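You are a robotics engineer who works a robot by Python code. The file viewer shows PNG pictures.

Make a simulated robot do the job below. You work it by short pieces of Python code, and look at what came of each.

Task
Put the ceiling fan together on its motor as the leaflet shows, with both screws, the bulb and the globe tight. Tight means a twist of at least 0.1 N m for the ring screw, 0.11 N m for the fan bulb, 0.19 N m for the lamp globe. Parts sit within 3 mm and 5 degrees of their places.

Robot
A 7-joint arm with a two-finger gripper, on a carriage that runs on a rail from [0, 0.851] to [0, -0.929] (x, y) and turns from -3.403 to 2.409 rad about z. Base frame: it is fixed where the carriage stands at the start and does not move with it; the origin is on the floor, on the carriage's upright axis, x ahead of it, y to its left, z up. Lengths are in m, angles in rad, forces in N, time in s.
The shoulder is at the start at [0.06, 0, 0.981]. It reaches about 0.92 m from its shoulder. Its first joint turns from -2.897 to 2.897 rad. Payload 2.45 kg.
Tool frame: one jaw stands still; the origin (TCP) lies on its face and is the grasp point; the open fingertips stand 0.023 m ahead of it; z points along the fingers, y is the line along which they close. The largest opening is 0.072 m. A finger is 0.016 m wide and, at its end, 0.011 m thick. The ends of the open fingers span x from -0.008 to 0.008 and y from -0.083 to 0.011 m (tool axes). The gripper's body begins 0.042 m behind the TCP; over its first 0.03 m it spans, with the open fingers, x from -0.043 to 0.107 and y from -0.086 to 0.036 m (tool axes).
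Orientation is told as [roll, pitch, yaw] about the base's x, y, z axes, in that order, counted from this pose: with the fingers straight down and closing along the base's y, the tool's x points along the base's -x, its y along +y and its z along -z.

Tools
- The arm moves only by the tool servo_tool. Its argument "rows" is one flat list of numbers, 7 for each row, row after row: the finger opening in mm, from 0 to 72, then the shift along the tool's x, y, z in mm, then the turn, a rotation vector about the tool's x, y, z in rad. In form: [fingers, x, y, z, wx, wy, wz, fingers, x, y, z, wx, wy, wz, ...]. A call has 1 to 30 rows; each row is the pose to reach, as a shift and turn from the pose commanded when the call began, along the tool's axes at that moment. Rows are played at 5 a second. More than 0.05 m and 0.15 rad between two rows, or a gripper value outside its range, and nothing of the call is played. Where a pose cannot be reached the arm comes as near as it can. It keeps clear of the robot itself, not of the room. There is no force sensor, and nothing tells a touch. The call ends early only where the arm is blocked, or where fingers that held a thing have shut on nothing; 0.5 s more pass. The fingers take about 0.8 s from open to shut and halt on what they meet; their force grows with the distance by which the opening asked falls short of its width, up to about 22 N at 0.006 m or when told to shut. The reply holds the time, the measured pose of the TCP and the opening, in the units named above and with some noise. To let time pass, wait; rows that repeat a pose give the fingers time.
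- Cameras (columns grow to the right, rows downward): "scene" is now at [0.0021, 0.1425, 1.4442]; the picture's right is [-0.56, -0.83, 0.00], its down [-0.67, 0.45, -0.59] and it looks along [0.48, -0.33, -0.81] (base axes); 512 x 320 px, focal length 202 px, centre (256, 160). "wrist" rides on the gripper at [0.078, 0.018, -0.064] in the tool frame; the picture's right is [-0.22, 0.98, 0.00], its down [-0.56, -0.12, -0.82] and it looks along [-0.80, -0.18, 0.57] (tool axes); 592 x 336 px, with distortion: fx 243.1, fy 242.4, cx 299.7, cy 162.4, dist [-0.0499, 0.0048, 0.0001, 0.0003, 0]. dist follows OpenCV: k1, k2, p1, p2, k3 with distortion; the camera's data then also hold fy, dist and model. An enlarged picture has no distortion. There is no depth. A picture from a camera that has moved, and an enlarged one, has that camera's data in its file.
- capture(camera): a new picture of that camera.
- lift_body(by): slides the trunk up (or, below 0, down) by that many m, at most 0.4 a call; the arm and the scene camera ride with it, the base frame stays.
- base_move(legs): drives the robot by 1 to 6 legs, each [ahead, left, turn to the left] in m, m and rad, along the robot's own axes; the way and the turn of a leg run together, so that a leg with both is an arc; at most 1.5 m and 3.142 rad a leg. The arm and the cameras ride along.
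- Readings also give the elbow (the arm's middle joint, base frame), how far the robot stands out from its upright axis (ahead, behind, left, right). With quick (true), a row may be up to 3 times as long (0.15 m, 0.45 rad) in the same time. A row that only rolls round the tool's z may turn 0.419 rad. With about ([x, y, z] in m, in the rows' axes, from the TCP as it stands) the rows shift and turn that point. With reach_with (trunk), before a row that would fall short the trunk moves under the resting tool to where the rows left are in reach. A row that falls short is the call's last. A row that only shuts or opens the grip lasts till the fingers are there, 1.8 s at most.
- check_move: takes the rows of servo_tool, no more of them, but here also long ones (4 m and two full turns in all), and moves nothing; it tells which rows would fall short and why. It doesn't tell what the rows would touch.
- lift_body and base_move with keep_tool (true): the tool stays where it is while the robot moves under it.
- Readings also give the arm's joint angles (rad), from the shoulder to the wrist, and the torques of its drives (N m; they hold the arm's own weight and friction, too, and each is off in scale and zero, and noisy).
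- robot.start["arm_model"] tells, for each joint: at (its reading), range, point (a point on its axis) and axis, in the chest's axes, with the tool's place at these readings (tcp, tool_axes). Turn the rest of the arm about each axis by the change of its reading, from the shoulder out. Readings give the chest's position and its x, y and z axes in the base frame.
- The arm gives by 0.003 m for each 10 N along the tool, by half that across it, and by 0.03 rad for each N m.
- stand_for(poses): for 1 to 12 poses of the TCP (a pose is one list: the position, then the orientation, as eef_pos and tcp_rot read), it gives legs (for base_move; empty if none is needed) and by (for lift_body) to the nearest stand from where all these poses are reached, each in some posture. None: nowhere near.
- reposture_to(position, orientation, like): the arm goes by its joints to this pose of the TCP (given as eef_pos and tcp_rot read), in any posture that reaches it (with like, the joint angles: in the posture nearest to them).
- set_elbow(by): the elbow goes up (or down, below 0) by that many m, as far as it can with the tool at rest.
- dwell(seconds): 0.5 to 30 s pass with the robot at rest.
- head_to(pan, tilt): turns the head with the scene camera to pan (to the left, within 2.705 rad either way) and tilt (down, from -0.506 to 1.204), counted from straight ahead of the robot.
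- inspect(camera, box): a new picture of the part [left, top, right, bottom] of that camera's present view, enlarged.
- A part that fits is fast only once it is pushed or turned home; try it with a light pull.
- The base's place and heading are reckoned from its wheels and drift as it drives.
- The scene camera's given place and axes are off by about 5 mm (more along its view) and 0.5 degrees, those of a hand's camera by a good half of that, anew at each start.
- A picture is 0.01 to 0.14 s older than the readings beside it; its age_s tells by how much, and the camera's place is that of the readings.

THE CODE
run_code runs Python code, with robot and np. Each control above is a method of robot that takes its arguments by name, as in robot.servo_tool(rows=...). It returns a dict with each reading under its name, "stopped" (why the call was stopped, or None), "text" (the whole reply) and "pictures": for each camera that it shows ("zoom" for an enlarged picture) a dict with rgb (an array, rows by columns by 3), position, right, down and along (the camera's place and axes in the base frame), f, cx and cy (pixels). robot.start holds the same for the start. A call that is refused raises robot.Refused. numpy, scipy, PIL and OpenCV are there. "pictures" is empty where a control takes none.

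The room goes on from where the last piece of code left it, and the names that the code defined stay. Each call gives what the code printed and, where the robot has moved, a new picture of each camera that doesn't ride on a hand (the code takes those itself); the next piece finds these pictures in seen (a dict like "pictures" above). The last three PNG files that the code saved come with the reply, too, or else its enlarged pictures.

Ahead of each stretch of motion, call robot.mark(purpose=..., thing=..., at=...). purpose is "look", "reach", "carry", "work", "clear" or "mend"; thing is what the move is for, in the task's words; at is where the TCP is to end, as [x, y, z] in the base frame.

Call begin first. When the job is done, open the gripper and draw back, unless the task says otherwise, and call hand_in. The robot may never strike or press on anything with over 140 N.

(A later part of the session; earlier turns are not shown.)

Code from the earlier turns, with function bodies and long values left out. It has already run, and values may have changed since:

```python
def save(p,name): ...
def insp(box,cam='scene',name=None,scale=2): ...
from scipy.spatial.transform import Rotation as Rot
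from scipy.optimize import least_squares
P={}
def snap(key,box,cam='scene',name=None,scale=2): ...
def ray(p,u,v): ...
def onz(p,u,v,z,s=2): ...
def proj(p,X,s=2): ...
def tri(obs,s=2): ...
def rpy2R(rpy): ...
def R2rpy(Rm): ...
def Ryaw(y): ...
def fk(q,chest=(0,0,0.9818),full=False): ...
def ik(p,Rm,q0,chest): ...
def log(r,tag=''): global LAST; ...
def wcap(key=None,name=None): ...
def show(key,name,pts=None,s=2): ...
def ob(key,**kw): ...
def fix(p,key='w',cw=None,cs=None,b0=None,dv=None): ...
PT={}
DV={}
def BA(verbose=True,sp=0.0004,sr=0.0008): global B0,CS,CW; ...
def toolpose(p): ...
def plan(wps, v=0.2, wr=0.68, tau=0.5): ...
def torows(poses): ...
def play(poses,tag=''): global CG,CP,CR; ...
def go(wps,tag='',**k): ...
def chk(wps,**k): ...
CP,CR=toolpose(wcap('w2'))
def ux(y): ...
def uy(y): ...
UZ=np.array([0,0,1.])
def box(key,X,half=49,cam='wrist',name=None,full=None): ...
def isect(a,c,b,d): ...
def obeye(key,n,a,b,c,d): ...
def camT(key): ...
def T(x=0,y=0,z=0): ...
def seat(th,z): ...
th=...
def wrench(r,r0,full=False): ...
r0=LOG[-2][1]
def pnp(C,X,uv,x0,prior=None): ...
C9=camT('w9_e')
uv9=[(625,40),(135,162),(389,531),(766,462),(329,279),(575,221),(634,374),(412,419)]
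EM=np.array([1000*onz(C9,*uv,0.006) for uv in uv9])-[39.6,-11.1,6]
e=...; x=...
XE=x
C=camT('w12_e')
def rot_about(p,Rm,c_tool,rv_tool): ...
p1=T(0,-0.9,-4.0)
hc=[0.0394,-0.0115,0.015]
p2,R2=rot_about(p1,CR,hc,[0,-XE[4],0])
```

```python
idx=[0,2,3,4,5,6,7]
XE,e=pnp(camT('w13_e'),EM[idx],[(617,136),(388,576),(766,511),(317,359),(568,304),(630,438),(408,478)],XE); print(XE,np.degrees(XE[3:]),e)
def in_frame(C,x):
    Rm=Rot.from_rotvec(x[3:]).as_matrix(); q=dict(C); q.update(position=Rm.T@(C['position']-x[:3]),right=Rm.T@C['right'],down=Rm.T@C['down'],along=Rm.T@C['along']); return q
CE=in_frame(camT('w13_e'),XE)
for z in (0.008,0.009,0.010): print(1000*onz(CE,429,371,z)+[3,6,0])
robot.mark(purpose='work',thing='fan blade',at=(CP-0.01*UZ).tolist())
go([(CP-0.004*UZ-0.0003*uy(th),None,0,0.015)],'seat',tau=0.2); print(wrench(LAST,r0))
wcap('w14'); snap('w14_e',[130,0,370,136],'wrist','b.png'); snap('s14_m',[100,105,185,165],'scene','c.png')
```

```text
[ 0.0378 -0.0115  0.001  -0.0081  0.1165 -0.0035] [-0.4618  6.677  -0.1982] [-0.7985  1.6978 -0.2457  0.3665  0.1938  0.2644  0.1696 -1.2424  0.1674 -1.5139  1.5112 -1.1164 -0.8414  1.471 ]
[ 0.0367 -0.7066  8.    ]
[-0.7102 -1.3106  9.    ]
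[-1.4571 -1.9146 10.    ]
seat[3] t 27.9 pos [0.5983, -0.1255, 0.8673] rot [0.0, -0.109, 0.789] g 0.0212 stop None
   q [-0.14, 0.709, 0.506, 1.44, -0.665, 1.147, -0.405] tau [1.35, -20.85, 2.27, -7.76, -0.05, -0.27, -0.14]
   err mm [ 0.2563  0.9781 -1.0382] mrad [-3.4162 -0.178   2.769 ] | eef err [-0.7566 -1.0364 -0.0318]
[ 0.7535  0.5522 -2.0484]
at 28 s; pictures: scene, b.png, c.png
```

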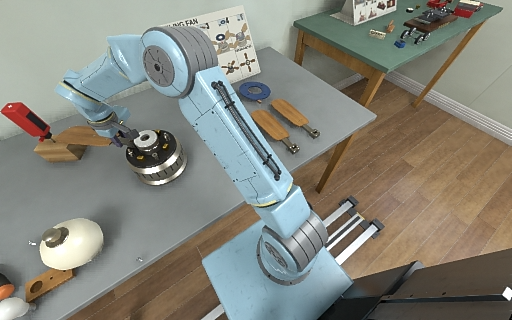

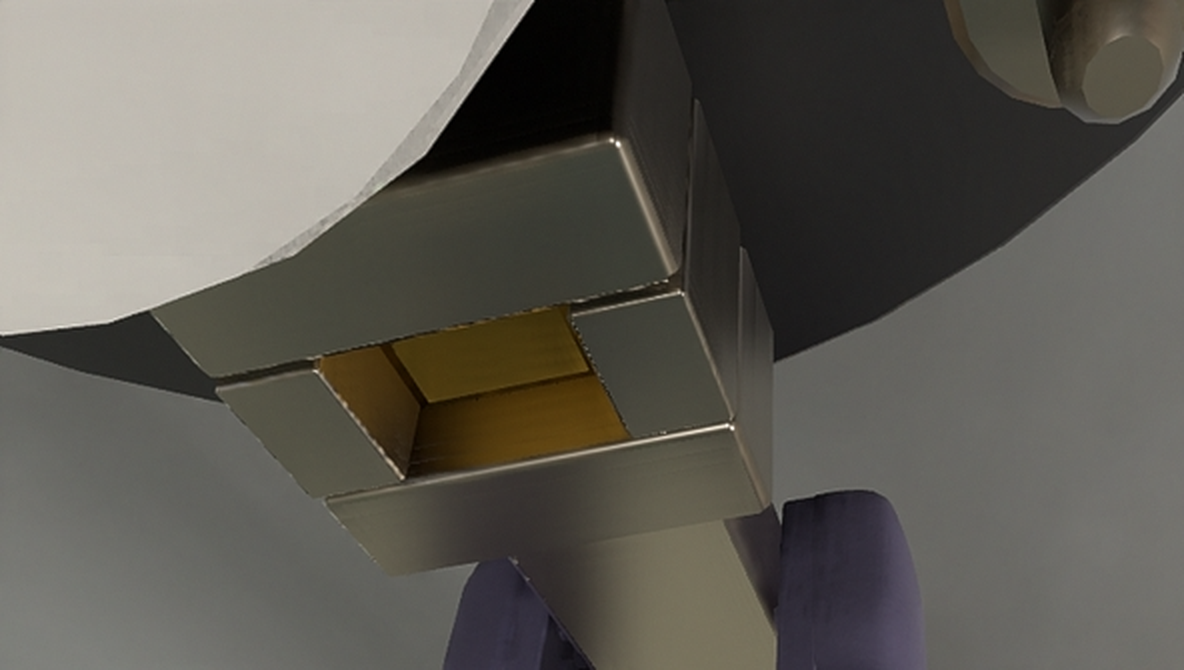

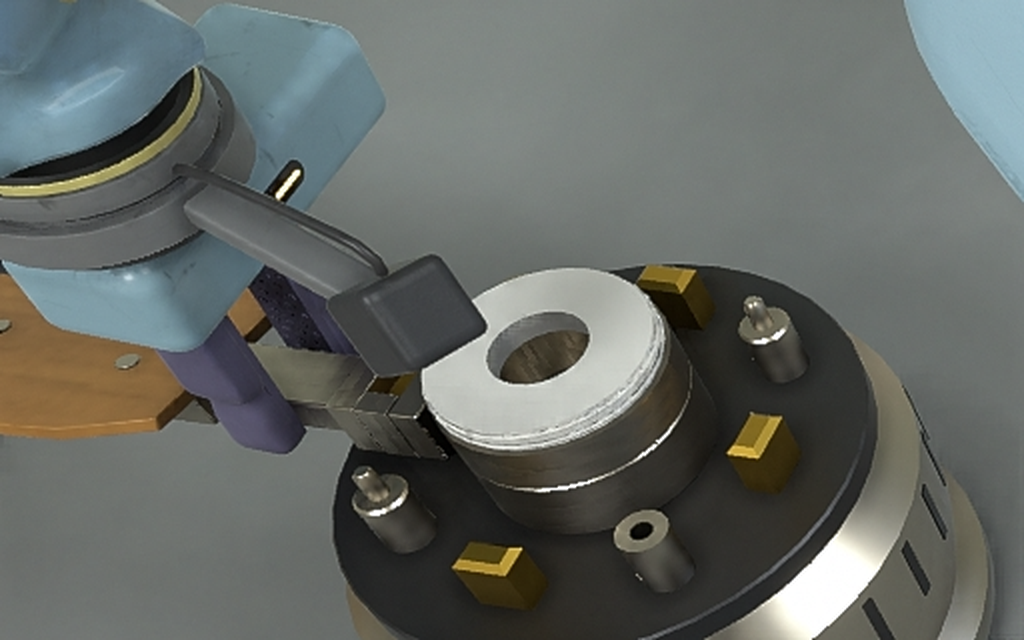

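```python
CE=in_frame(camT('w14_e'),XE)
for z in (0.004,0.005): print(1000*onz(CE,429,404,z)+[3,6,0],1000*onz(CE,587,371,z)+[3,-6,0])
S=fix(P['s10_m'],'s10')
a=onz(S,757,461,0.856); o,d=ray(S,775/2,495/2); t=((a-o)[:2]@d[:2])/(d[:2]@d[:2]); print('post side height',a-(o+t*d))
r1=LAST
go([(CP-0.0035*UZ,None,0,0.015)],'seat',tau=0.2); print(wrench(LAST,r1))
wcap('w15'); snap('w15_e',[130,0,370,136],'wrist','b.png'); snap('s15_m',[100,105,185,165],'scene','c.png')
```

```text
[0.4473 0.2078 4.    ] [0.5227 0.0393 4.    ]
[-0.3411 -0.4205  5.    ] [-0.2646 -0.398   5.    ]
post side height [ 0.     -0.0004  0.0157]
seat[3] t 28.7 pos [0.6002, -0.1241, 0.8633] rot [-0.001, -0.109, 0.785] g 0.0212 stop None
   q [-0.14, 0.714, 0.504, 1.443, -0.665, 1.138, -0.4] tau [1.15, -19.19, 1.57, -7.2, -0.35, -0.41, -0.14]
   err mm [ 1.3943  1.1043 -1.4967] mrad [-1.6795  1.7679  1.8015] | eef err [ 1.1434  0.3636 -0.5318]
[ 1.4273 -0.1833 -3.1762]
at 29 s; pictures: scene, b.png, c.png
```

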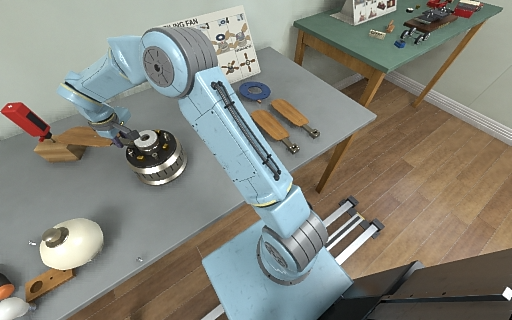

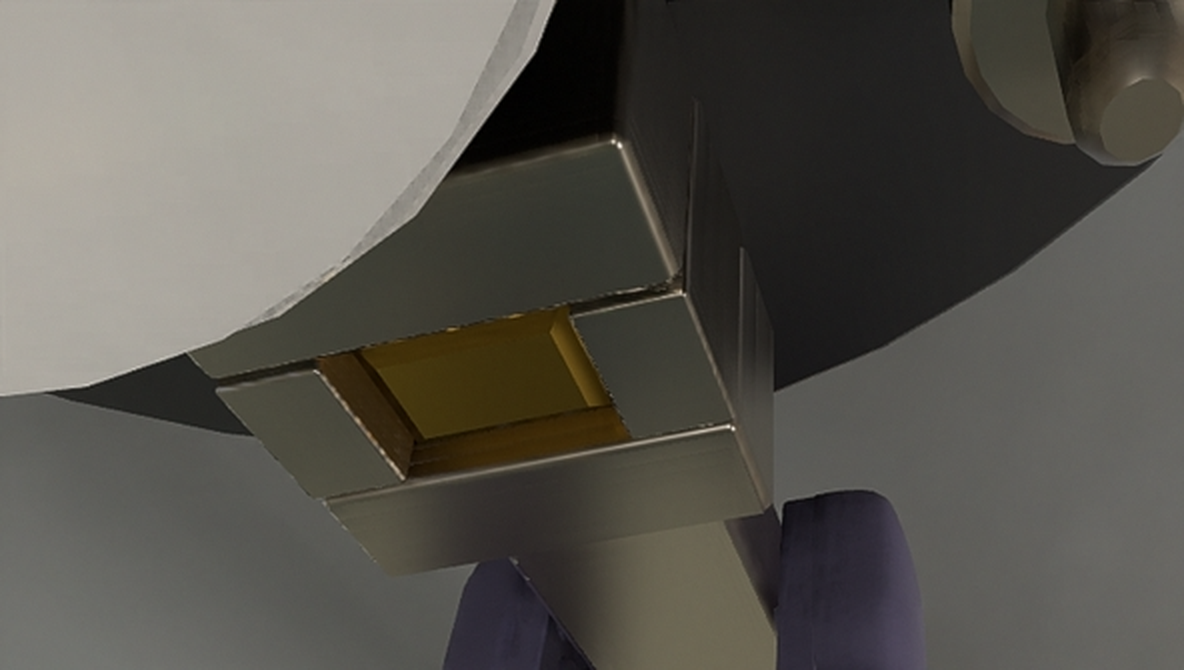

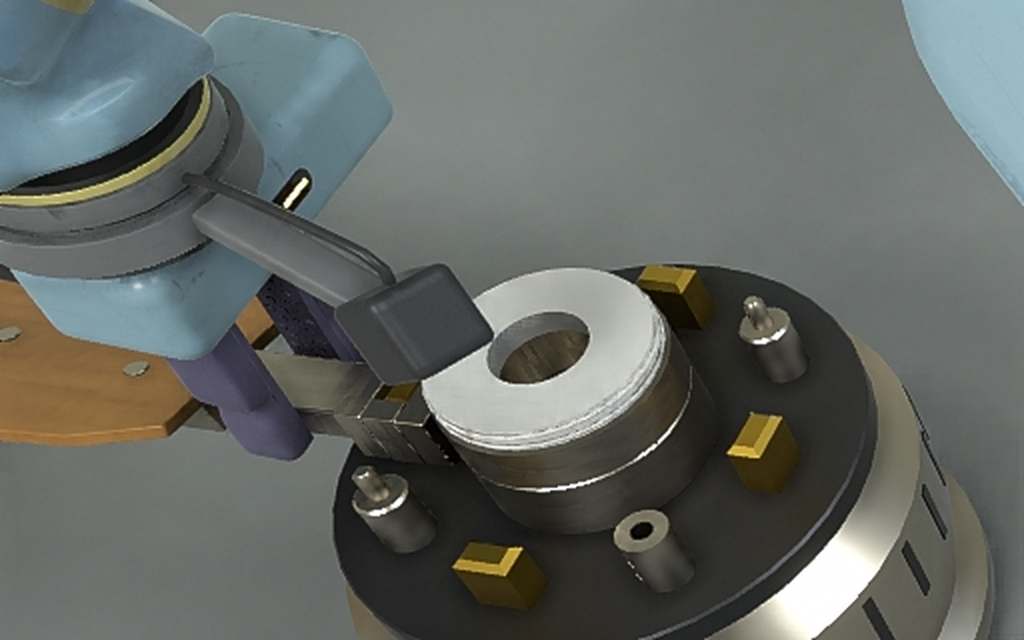

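```python
PM=[(3,-6,0),(3,6,0),(-3,6,0),(-3,-6,0)]
CE=in_frame(camT('w15_e'),XE)
x,e=pnp(CE,PM,[(381,375),(550,334),(589,405),(425,440)],[0,0,0.001,0,0,0],prior=[1,1,1,0.005,0.005,0.01]); print(x*1000,e)
robot.mark(purpose='work',thing='fan blade',at=(CP-0.0015*UZ).tolist())
go([(CP-0.0015*UZ,None,0,0.01)],'press',tau=0.2); print(wrench(LAST,r1))
wcap('w16'); snap('w16_e',[130,0,370,136],'wrist','a.png')
go([(CP+0.0042*UZ,None,0,0.012)],'pull',tau=0.2); print(wrench(LAST,r1))
wcap('w17'); snap('w17_e',[130,0,370,136],'wrist','b.png')
```

```text
[-0.6293 -0.1436  1.8055  7.8587  1.1602 -6.1442] [-2.1518 -2.2112 -0.5566  0.882  -0.2733  1.4716  3.198  -0.1212 -0.0006 -0.0001  0.0008  1.5717  0.232  -0.6144]
press[2] t 29.3 pos [0.6002, -0.1241, 0.8632] rot [-0.002, -0.111, 0.785] g 0.0212 stop None
   q [-0.141, 0.714, 0.503, 1.445, -0.665, 1.136, -0.4] tau [1.13, -18.23, 1.24, -5.66, -0.25, -0.14, -0.05]
   err mm [ 1.368   1.0889 -0.1138] mrad [-2.6441 -0.0085  2.3255] | eef err [1.1434 0.3636 0.8682]
[-0.0251 -0.7616 -5.7017]
pull[3] t 30.3 pos [0.599, -0.124, 0.8669] rot [0.0, -0.111, 0.79] g 0.0212 stop None
   q [-0.14, 0.709, 0.504, 1.442, -0.663, 1.143, -0.405] tau [1.48, -21.34, 2.53, -7.63, -0.07, -0.28, -0.08]
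   err mm [-0.2822  0.1468 -1.1295] mrad [-1.0874  1.2302  1.9341] | eef err [-0.0566  0.4636  0.3682]
[-0.1364 -0.0154  0.4111]
at 30 s; pictures: scene, a.png, b.png
```

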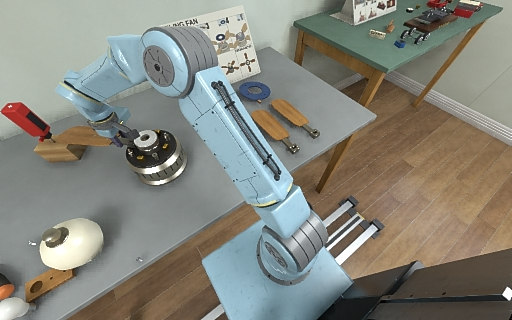

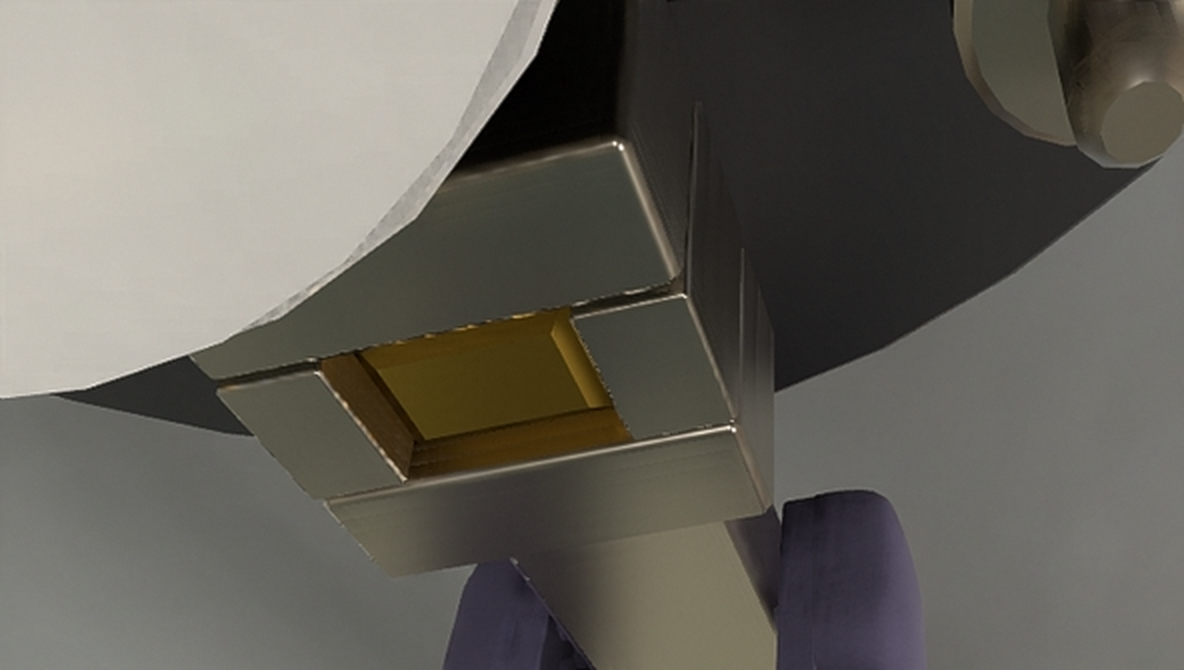

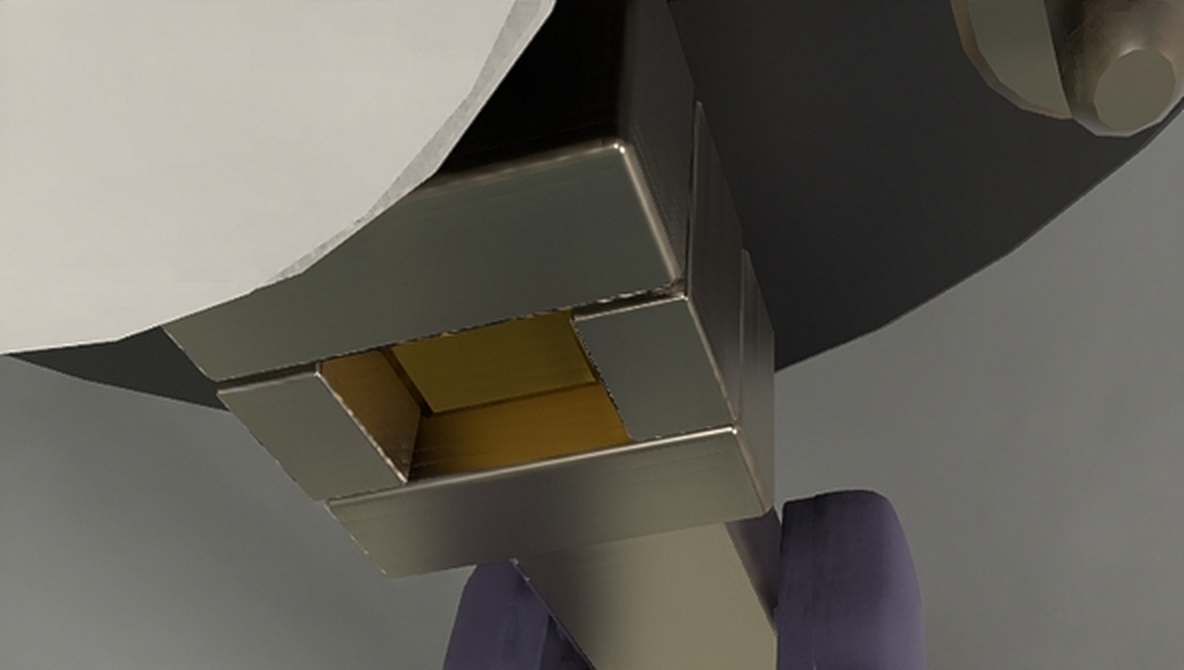

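```python
robot.mark(purpose='work',thing='fan blade',at=(CP-0.0035*UZ).tolist())
pz=CP-0.0027*UZ
play([(CP-0.003*UZ,CR,0),(CP-0.0045*UZ,CR,0),(pz,CR,0)],'reseat')
up=pz+0.085*UZ-0.03*uy(0)-0.04*ux(0)
robot.mark(purpose='clear',thing='fan blade',at=up.tolist())
ps=[(CP,CR,34)]; CG=34
ps+=plan([(pz+0.004*uy(th)+0.002*UZ,None,34,0.03),(pz+0.005*uy(th)+0.055*UZ,None,38),(up,Ryaw(0.55),46)],v=0.15,tau=0.3)
play(ps,'clear')
wcap('w18','a.png'); box('w18_e',PT['p45'],110,name='b.png'); snap('s18_m',[50,100,190,190],'scene','c.png')
```

```text
reseat[3] t 31.1 pos [0.5995, -0.1236, 0.8633] rot [-0.002, -0.107, 0.787] g 0.0212 stop None
   q [-0.143, 0.714, 0.501, 1.443, -0.665, 1.14, -0.4] tau [0.94, -21.31, 3.06, -8.33, 0.11, -0.64, -0.12]
   err mm [ 0.0501 -0.6472  0.1168] mrad [-3.6093  3.077   1.1967] | eef err [ 0.4434  0.8636 -0.5318]
clear[7] t 33.4 pos [0.5605, -0.154, 0.9471] rot [0.004, 0.002, 0.549] g 0.0469 stop None
   q [-0.147, 0.548, 0.449, 1.438, -0.651, 1.435, -0.347] tau [1.29, -19.3, 1.84, -7.82, -0.04, -0.02, -0.08]
   err mm [ 1.4433 -0.2785 -0.4082] mrad [ 1.4986  1.5129 -3.6279] | eef err [ 1.4434  0.4636 -1.7318]
at 33 s; pictures: scene, a.png, b.png, c.png
```

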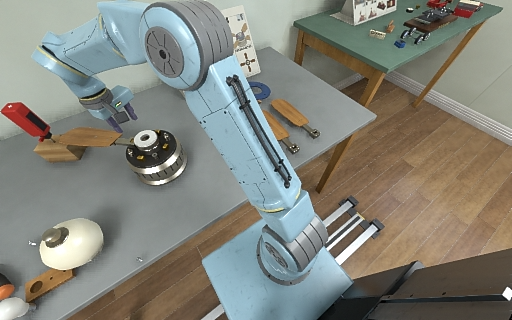

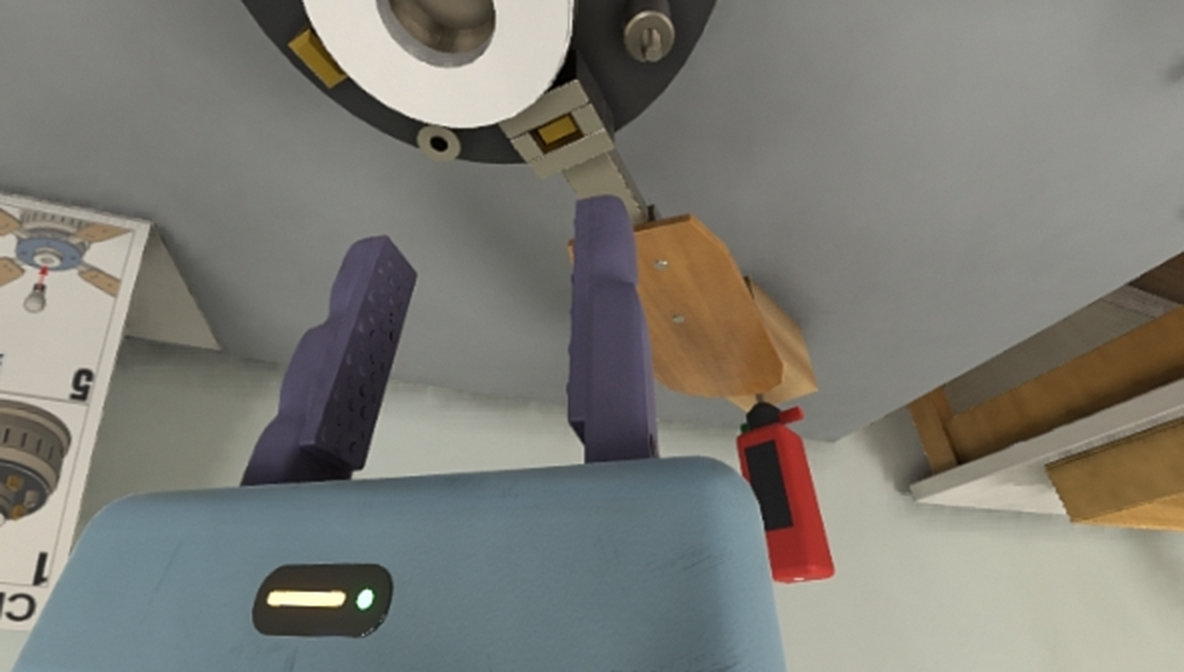

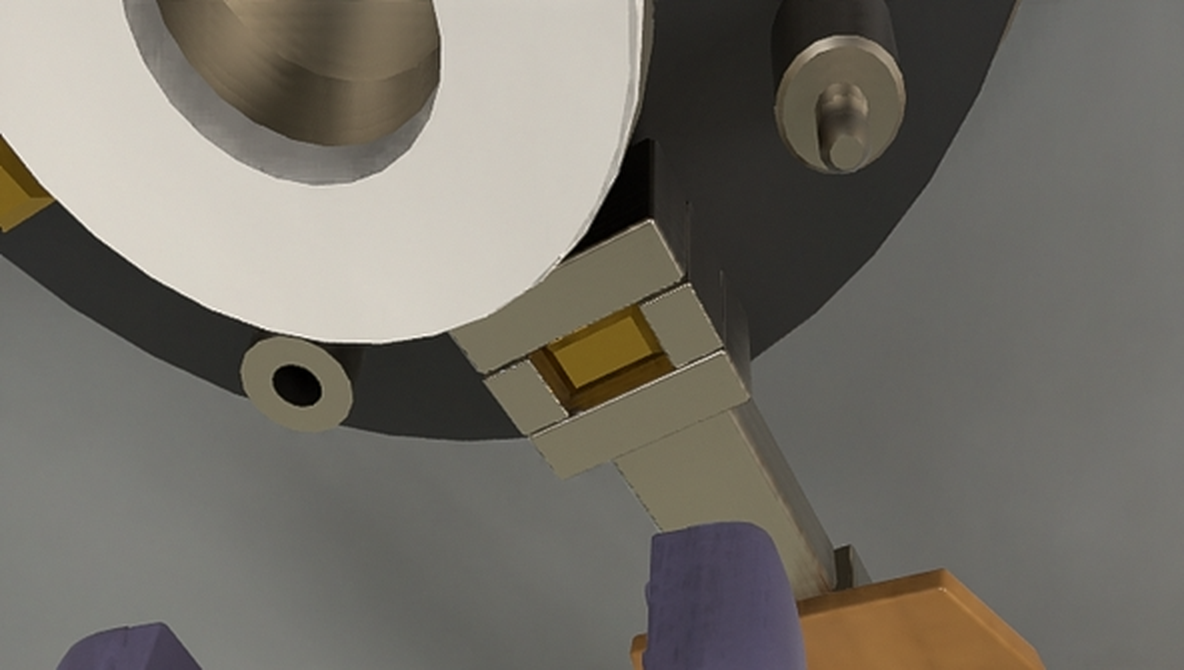

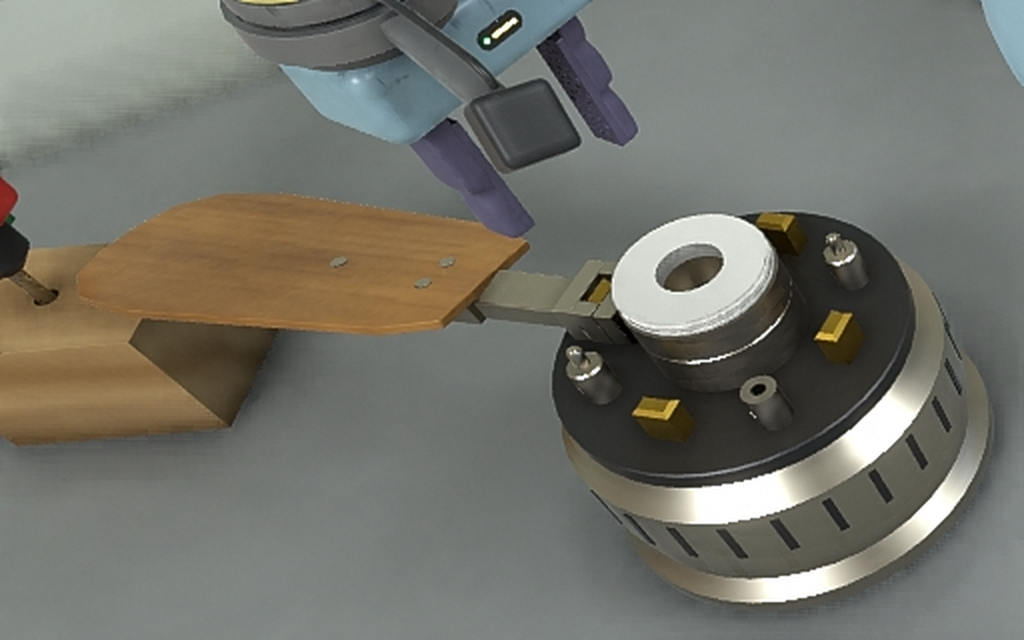

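```python
snap('w18_d',[330,180,450,300],'wrist','a.png'); snap('w18_p',[130,0,240,85],'wrist','b.png'); snap('w18_l',[0,85,130,215],'wrist','c.png')
```

```text
at 33 s; pictures: a.png, b.png, c.png
```

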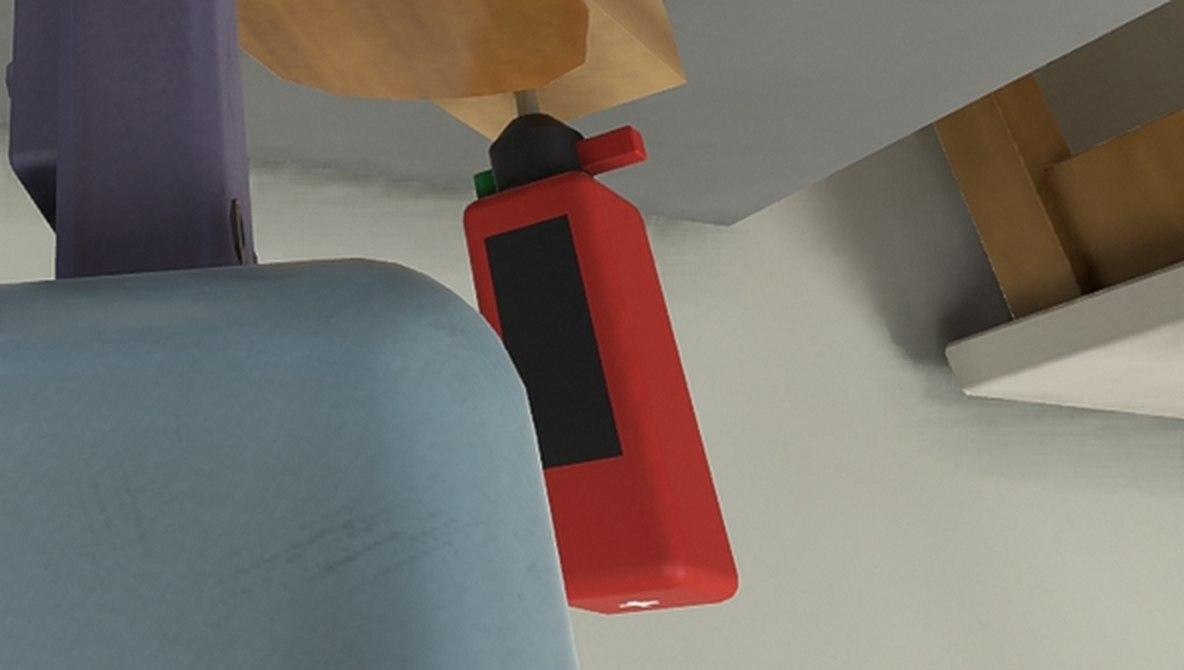

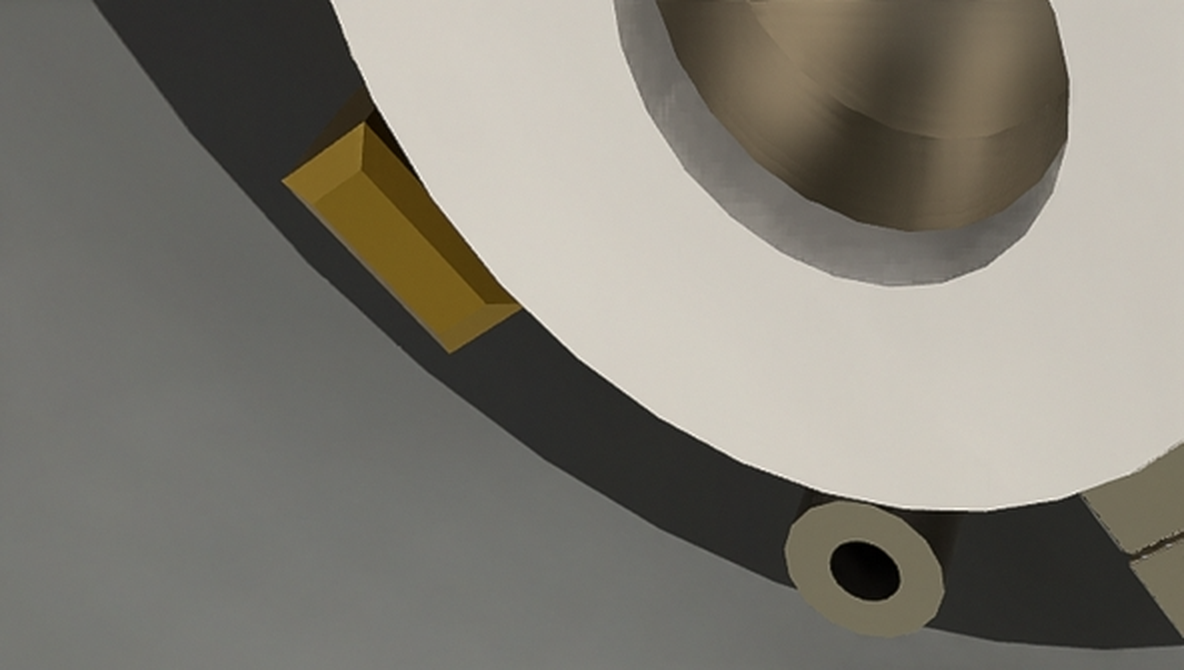

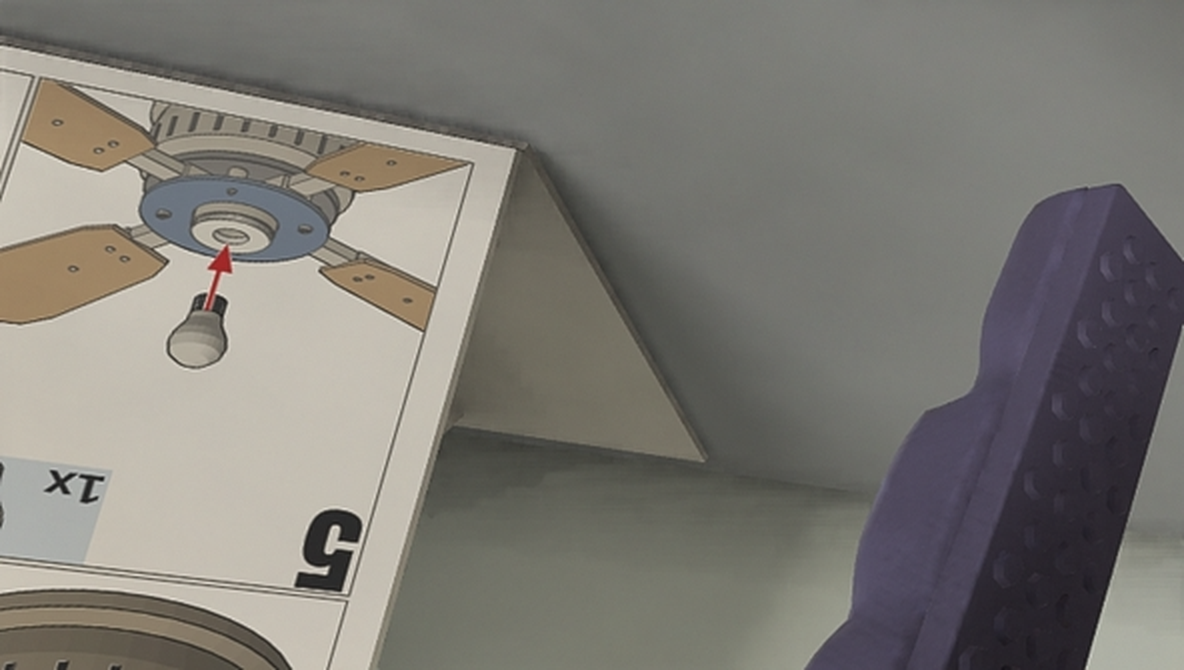

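```python
ob('w18_e',pinL=(846,152),bossF=(297,385),p45=isect((550,350),(653,355),(629,316),(576,389)),p45c=(576,389),p45d=(653,355))
ob('w18_p',pm45=isect((360,170),(437,336),(485,304),(315,204)),bossF=(865,571)); ob('w18_d',cross=(639,604),k3=(686,82),sw=(638,143))
E3=np.mean([PT['e3'+c] for c in 'abcd'],0); y3=np.arctan2(*(PT['b3m']-E3)[[1,0]]); print(E3,y3)
def pre_eye(E,y,z=0.79): g=E+0.004*ux(y)+0.020*uy(y); g[2]=z; return g
g=pre_eye(E3,y3)
robot.mark(purpose='reach',thing='fan blade',at=pre_eye(E3,y3,0.764).tolist())
wp=[(np.array([0.43,-0.45,0.94]),Ryaw(0.25),46),(g+0.04*UZ,Ryaw(y3),46),(g,None,46,0.12)]
chk(wp,v=0.23); go(wp,'pre3',v=0.23,tau=0.5)
wcap('w19','a.png'); snap('w19_e',[170,40,350,142],'wrist','b.png')
BA(['bossN','pinL','pinR','sock','p45','p135','pm135','pm45','sc1','e3a','e3ab','e3bb','k2','cap','cross'],sp=0.0006,sr=0.0012)
```

```text
[ 0.328  -0.7485  0.7573] -0.007453859020623002
19 rows; every row is in reach
pre3[19] t 37.5 pos [0.3328, -0.7284, 0.7895] rot [0.004, 0.004, -0.007] g 0.0469 stop None
   q [0.932, 0.508, 0.047, 2.039, -0.22, 0.698, -1.045] tau [0.89, -17.03, -0.4, -5.44, 0.07, -0.17, -0.05]
   err mm [ 0.1921  0.3672 -0.4516] mrad [3.979  2.2984 1.1855] | eef err [ 0.6535  0.1002 -0.5   ]
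w0_motor {'p135': (np.float64(-3.4), np.float64(2.3))}
finger mm [-0.4832 -0.167 ]
finger mm [-0.0651  0.0779]
finger mm [-0.1511  0.2849]
finger mm [ 0.4574 -0.3508]
finger mm [0.4993 0.215 ]
CW [ 0.0035 -0.0016  0.0016  0.0029  0.0018 -0.0001] [0.0005 0.0004 0.001  0.0013 0.0013 0.001 ] 
CS [ 0.0005 -0.0006  0.0008  0.0006  0.0012  0.0052] B0 [-0.0001  0.0013  0.0008]
bossN [ 0.4851 -0.1978  0.8578] [0.001  0.0005 0.0011]
cap [0.3831 0.0738 0.8494] [0.0009 0.0007 0.0011]
cross [0.7923 0.0752 0.9647] [0.0013 0.0008 0.001 ]
e3a [ 0.3134 -0.7327  0.7568] [0.0008 0.0006 0.0009]
e3ab [ 0.3129 -0.7327  0.7378] [0.0008 0.0006 0.0009]
e3bb [ 0.3131 -0.7642  0.7377] [0.0008 0.0007 0.0009]
k2 [0.7369 0.045  0.739 ] [0.0012 0.0008 0.0013]
p135 [ 0.5006 -0.1585  0.8592] [0.0013 0.0005 0.0013]
p45 [ 0.5809 -0.1589  0.8575] [0.001  0.0005 0.0011]
pinL [ 0.5421 -0.1407  0.8675] [0.0009 0.0005 0.001 ]
pinR [ 0.5426 -0.255   0.8671] [0.0011 0.0005 0.0011]
pm135 [ 0.502  -0.2367  0.8574] [0.0011 0.0005 0.0011]
pm45 [ 0.5814 -0.2372  0.8564] [0.0011 0.0005 0.0012]
sc1 [0.4832 0.1962 0.7576] [0.001  0.0008 0.0012]
sock [ 0.5417 -0.1976  0.8839] [0.0011 0.0005 0.0011]
at 38 s; pictures: scene, a.png, b.png
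```

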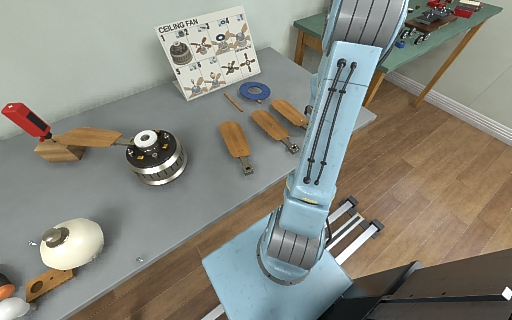

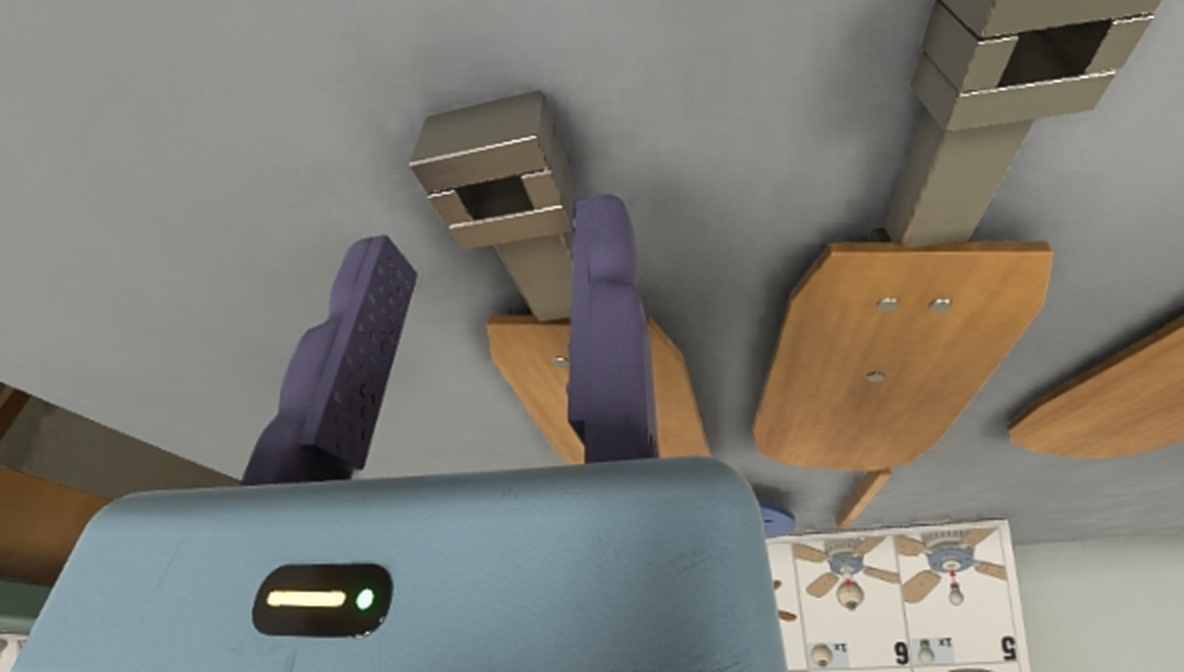

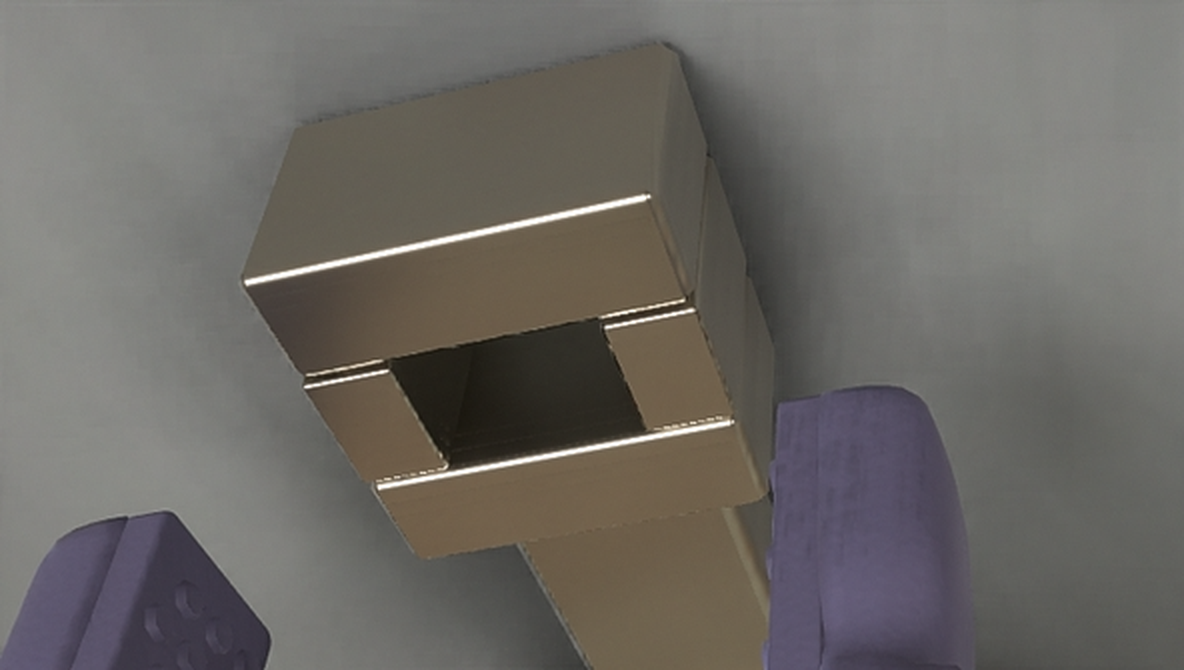

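```python
x,e=pnp(camT('w19_e'),EM,[(650,196),(243,283),(421,560),(765,499),(387,360),(600,318),(649,431),(450,468)],[0.004,-0.02,0.033,0,0,0],prior=[1,1,1,0.003,0.003,0.02]); print(x*1000,e)
obeye('w19_e','e3',(650,196),(243,283),(421,560),(765,499))
def grab_eye(x):
    gap=-x[1]*1000-16.3; dz=x[2]*1000-6.5; dx=x[0]*1000-4
    print('gap',gap,'dz',dz,'dx',dx); assert 2<gap<7
    robot.mark(purpose='reach',thing='fan blade',at=T(dx,-gap+1,dz).tolist())
    ps=[(T(dx*.3,0,dz*.2),CR,46),(T(dx*.7,-0.3,dz*.6),CR,44),(T(dx,(-gap+1)*.6,dz*.9),CR,40),(T(dx,-gap+1,dz),CR,36),(T(dx,-gap+1,dz),CR,33),(T(dx,-gap+1,dz),CR,0)]
    return play(ps,'grab')
r=grab_eye(x)
wcap('w20'); snap('w20_e',[170,70,350,172],'wrist','a.png')
MC=np.array([0.5420,-0.1978,0]); RP=0.0553; ZP=0.8572
EYE=np.array([0.004,-0.0163,0.0255])
def post(th): return MC+RP*ux(th)+ZP*UZ
if 0.028<r['grip_width']<0.034:
    th=-np.pi/4; tgt=post(th)-Ryaw(th)@EYE
    robot.mark(purpose='carry',thing='fan blade',at=(tgt-0.018*UZ).tolist())
    st=tgt+0.03*UZ-[0.0012,0,-0.0005]
    wp=[(CP+0.04*UZ,None,0,0.12),(CP+0.45*(st-CP)*[1,1,0]+0.16*UZ,Ryaw(-0.35),0),(st+0.03*UZ,Ryaw(th),0),(st,None,0,0.08)]
    if 'every row' in chk(wp,v=0.22):
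        go(wp,'carry3',v=0.22,tau=0.6); r0=LAST
        wcap('w21','b.png'); snap('w21_e',[150,20,380,172],'wrist','c.png')
```

```text
[  5.7359 -20.656   30.701   -0.5663   1.3478 -16.0806] [-1.9988 -0.47   -1.0826 -1.4335 -1.5711  0.0168  0.0756  0.1174  3.443   2.2765  1.9853  0.0311 -0.8688 -0.4094 -0.0003 -0.0084  0.0017 -0.0007 -0.0023
 -0.1888  0.4493 -0.804 ]
gap 4.356026191059609 dz 24.201034751365174 dx 1.735905019074539
grab[6] t 39.2 pos [0.3315, -0.7339, 0.7654] rot [0.004, 0.002, -0.008] g 0.0317 stop None
   q [0.937, 0.559, 0.044, 2.046, -0.206, 0.63, -1.028] tau [1.12, -17.01, -0.41, -5.11, 0.0, -0.05, -0.09]
   err mm [ 1.5776 -1.178   0.3879] mrad [ 0.8272  1.255  -1.1716] | eef err [ 1.1143 -2.0568 -0.399 ]
20 rows; every row is in reach
carry3[21] t 43.9 pos [0.5947, -0.228, 0.9133] rot [0.006, 0.003, -0.783] g 0.0317 stop None
   q [-0.195, 0.564, 0.14, 1.47, -0.443, 1.309, 0.752] tau [0.93, -19.64, -0.13, -7.89, 0.0, -0.05, -0.08]
   err mm [ 1.0138 -0.0279 -0.3562] mrad [ 5.1833 -2.1966  2.6338] | eef err [0.4427 0.2056 0.1   ]
at 44 s; pictures: scene, a.png, b.png, c.png
```

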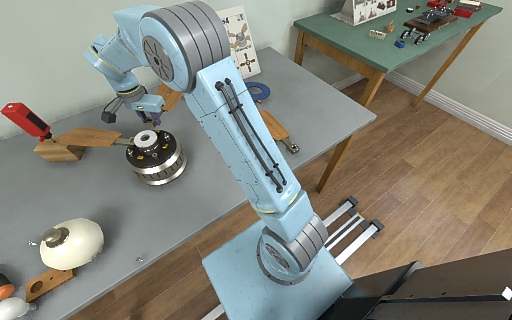

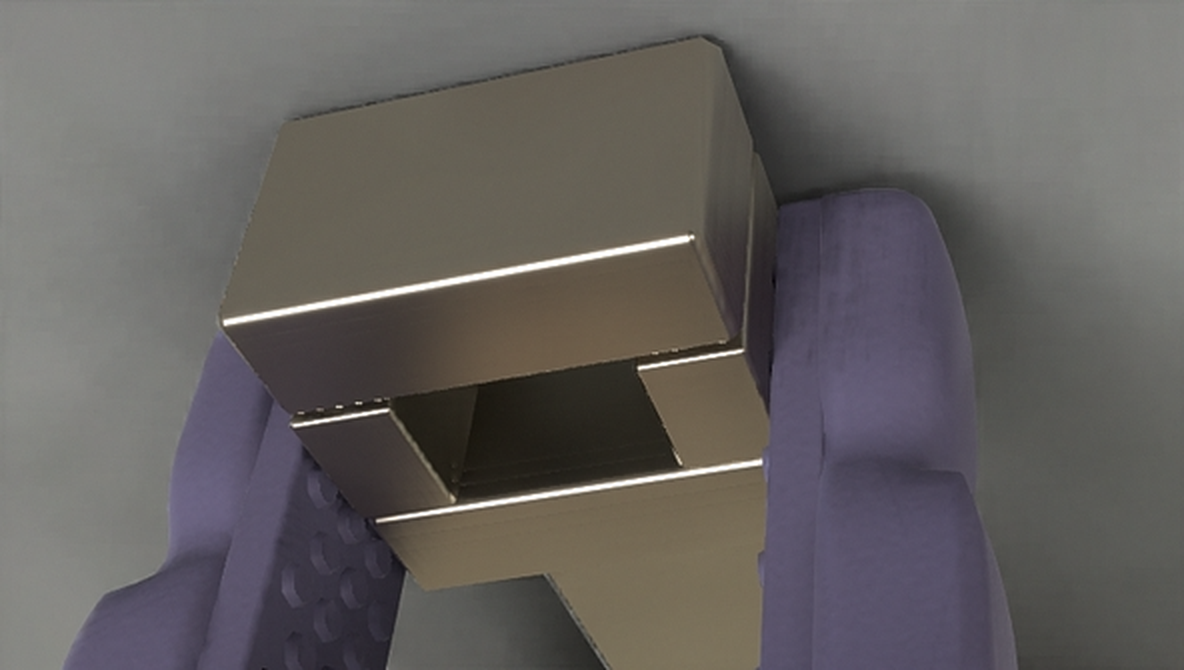

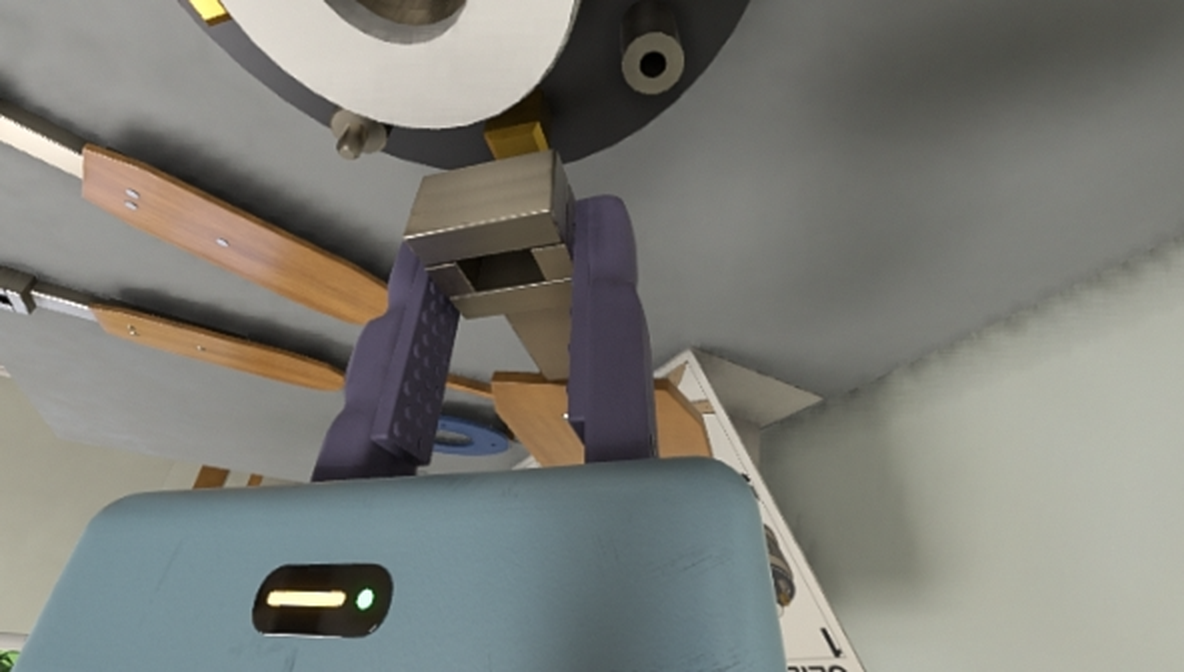

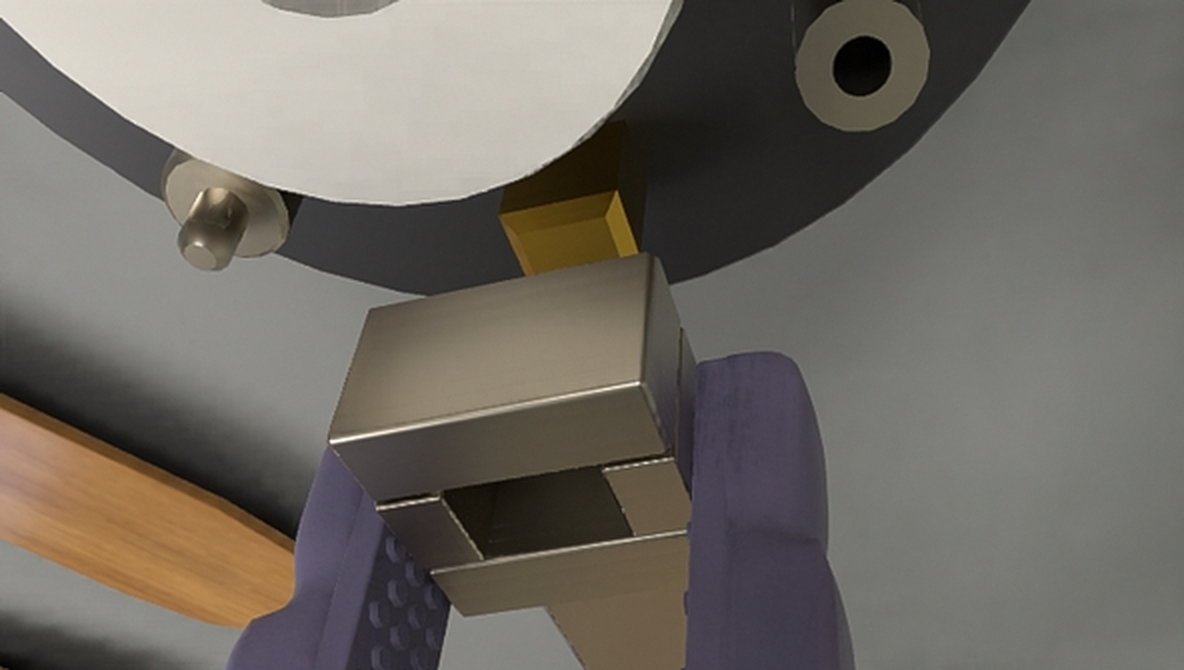

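```python
ob('w21_e',bossF=(862,65),pinR=(202,257))
BA(['bossN','bossF','pinL','pinR','p45','pm45','e3a','e3b','e3c','e3d','e3ab'],sp=0.0006,sr=0.0012)
W=fix(P['w19_e'],'w19',dv=DV['w19']); zt=np.mean([PT['e3'+c][2] for c in 'abcd']); print(zt,DV['w19'])
q=np.array([onz(W,*uv,zt) for uv in [(650,196),(243,283),(421,560),(765,499),(387,360),(600,318),(649,431),(450,468)]])
def vertical(W,uv,X):
    o,d=ray(W,uv[0]/2,uv[1]/2); t=((X-o)[:2]@d[:2])/(d[:2]@d[:2]); return o+t*d
qb=np.array([vertical(W,(664,41),q[0]-0.0004*ux(0)),vertical(W,(297,127),q[1]-0.0004*ux(0))])
c=q[4:].mean(0); yy=np.arctan2(*((q[3]+q[2]-q[0]-q[1])[[1,0]])); yy2=np.arctan2(*((q[0]+q[3]-q[1]-q[2])[[1,0]]))-np.pi/2; print(yy,yy2)
EM=1000*(np.r_[q,qb]-c)@Ryaw((yy+yy2)/2); print(EM)
idx=[0,1,2,4,5,6,7,8,9]
x20,e=pnp(camT('w20_e'),EM[idx],[(694,236),(221,324),(425,592),(391,398),(633,359),(683,467),(457,501),(706,36),(284,122)],[0.004,-0.016,0.008,0,0,0]); print(x20*1000,e)
x21,e=pnp(camT('w21_e'),EM[idx],[(643,383),(329,443),(464,616),(442,491),(602,464),(638,535),(485,559),(651,252),(369,309)],[0.004,-0.016,0.008,0,0,0]); print(x21*1000,e)
# motor in the tool frame
def motor_pts(th,names):
    Rm=Ryaw(th); return [1000*Rm.T@(PT[n]-post(th)) for n in names]
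xm,e=pnp(camT('w21_e'),motor_pts(th,['bossF','pinR'])+[(5,-8,2),(5,8,2),(3,-6,0),(3,6,0)],[(862,65),(202,257),(499,215),(618,191),(518,234),(606,217)],[0.004,-0.016,0.056,0,0,0],prior=[1,1,1,0.003,0.003,0.01]); print(xm*1000,e)
```

```text
w0_motor {'p135': (np.float64(-3.5), np.float64(2.3))}
finger mm [-0.8898 -0.0029]
finger mm [0.2307 0.1217]
finger mm [0.0348 0.2398]
finger mm [ 0.474  -0.2593]
finger mm [0.4517 0.2022]
CW [ 0.0041 -0.0015  0.0004  0.0029  0.0011 -0.    ] [0.0005 0.0004 0.0008 0.0013 0.0012 0.0009] 
CS [ 0.0007 -0.0005  0.      0.0006  0.0015  0.0055] B0 [-0.      0.0008  0.0009]
bossF [ 0.5966 -0.1978  0.8607] [0.0011 0.0005 0.0017]
bossN [ 0.4841 -0.1979  0.8589] [0.0008 0.0005 0.0009]
e3a [ 0.3124 -0.7328  0.7578] [0.0006 0.0005 0.0007]
e3ab [ 0.312  -0.7325  0.7386] [0.0006 0.0006 0.0007]
e3b [ 0.3125 -0.7639  0.7576] [0.0006 0.0005 0.0007]
e3c [ 0.3414 -0.7638  0.758 ] [0.0006 0.0005 0.0007]
e3d [ 0.3412 -0.7326  0.7582] [0.0006 0.0005 0.0007]
p45 [ 0.5798 -0.1592  0.8586] [0.0007 0.0004 0.0009]
pinL [ 0.5411 -0.141   0.8686] [0.0007 0.0004 0.0008]
pinR [ 0.5412 -0.2552  0.8684] [0.0005 0.0005 0.0007]
pm45 [ 0.5803 -0.2374  0.8575] [0.0009 0.0005 0.0011]
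0.7578942828724087 [-0.      0.0004  0.      0.0002  0.0001 -0.0001]
0.00040333442682970487 0.0029905001060879233
[[ 14.2505  15.483    0.    ]
 [ 14.274  -15.4827   0.    ]
 [-14.867  -15.6463   0.    ]
 [-14.7631  15.5713   0.    ]
 [  5.5995  -8.5386   0.    ]
 [  5.5348   8.5737   0.    ]
 [ -5.5635   8.5447   0.    ]
 [ -5.5708  -8.5798   0.    ]
 [ 14.7347  15.3075  19.3012]
 [ 14.5924 -15.4014  19.5231]]
[  4.2982 -16.4223   7.8687   8.0657  -5.4738  -4.0223] [ 0.4818  0.824   1.369  -0.7979 -1.1078 -1.6334 -3.339   0.6961 -0.2572 -1.3999  1.9944  0.3081  1.0461  1.9457 -1.0577 -0.4773  0.8127  0.4822]
[  4.2253 -16.3016   7.8074  14.1823   1.8721  -1.4233] [ 0.7059  1.2603  1.7337 -0.9016 -0.4295  1.1392 -1.8696  0.3335  0.4867 -0.2779 -1.3303  0.6037  1.442   0.6329 -2.1291 -1.8413  1.2331 -0.8255]
[  3.6357 -17.6967  55.2003   2.1928   1.8626   3.2408] [-8.4391  1.4477 -7.7287  0.2575  4.7581 -0.4362  4.1119 -1.0405  4.4004  0.2744  4.9233 -0.7556 -0.0004 -0.0017 -0.0008  0.7309  0.6209  0.3241]
at 44 s; pictures: none, as the robot has not moved
```

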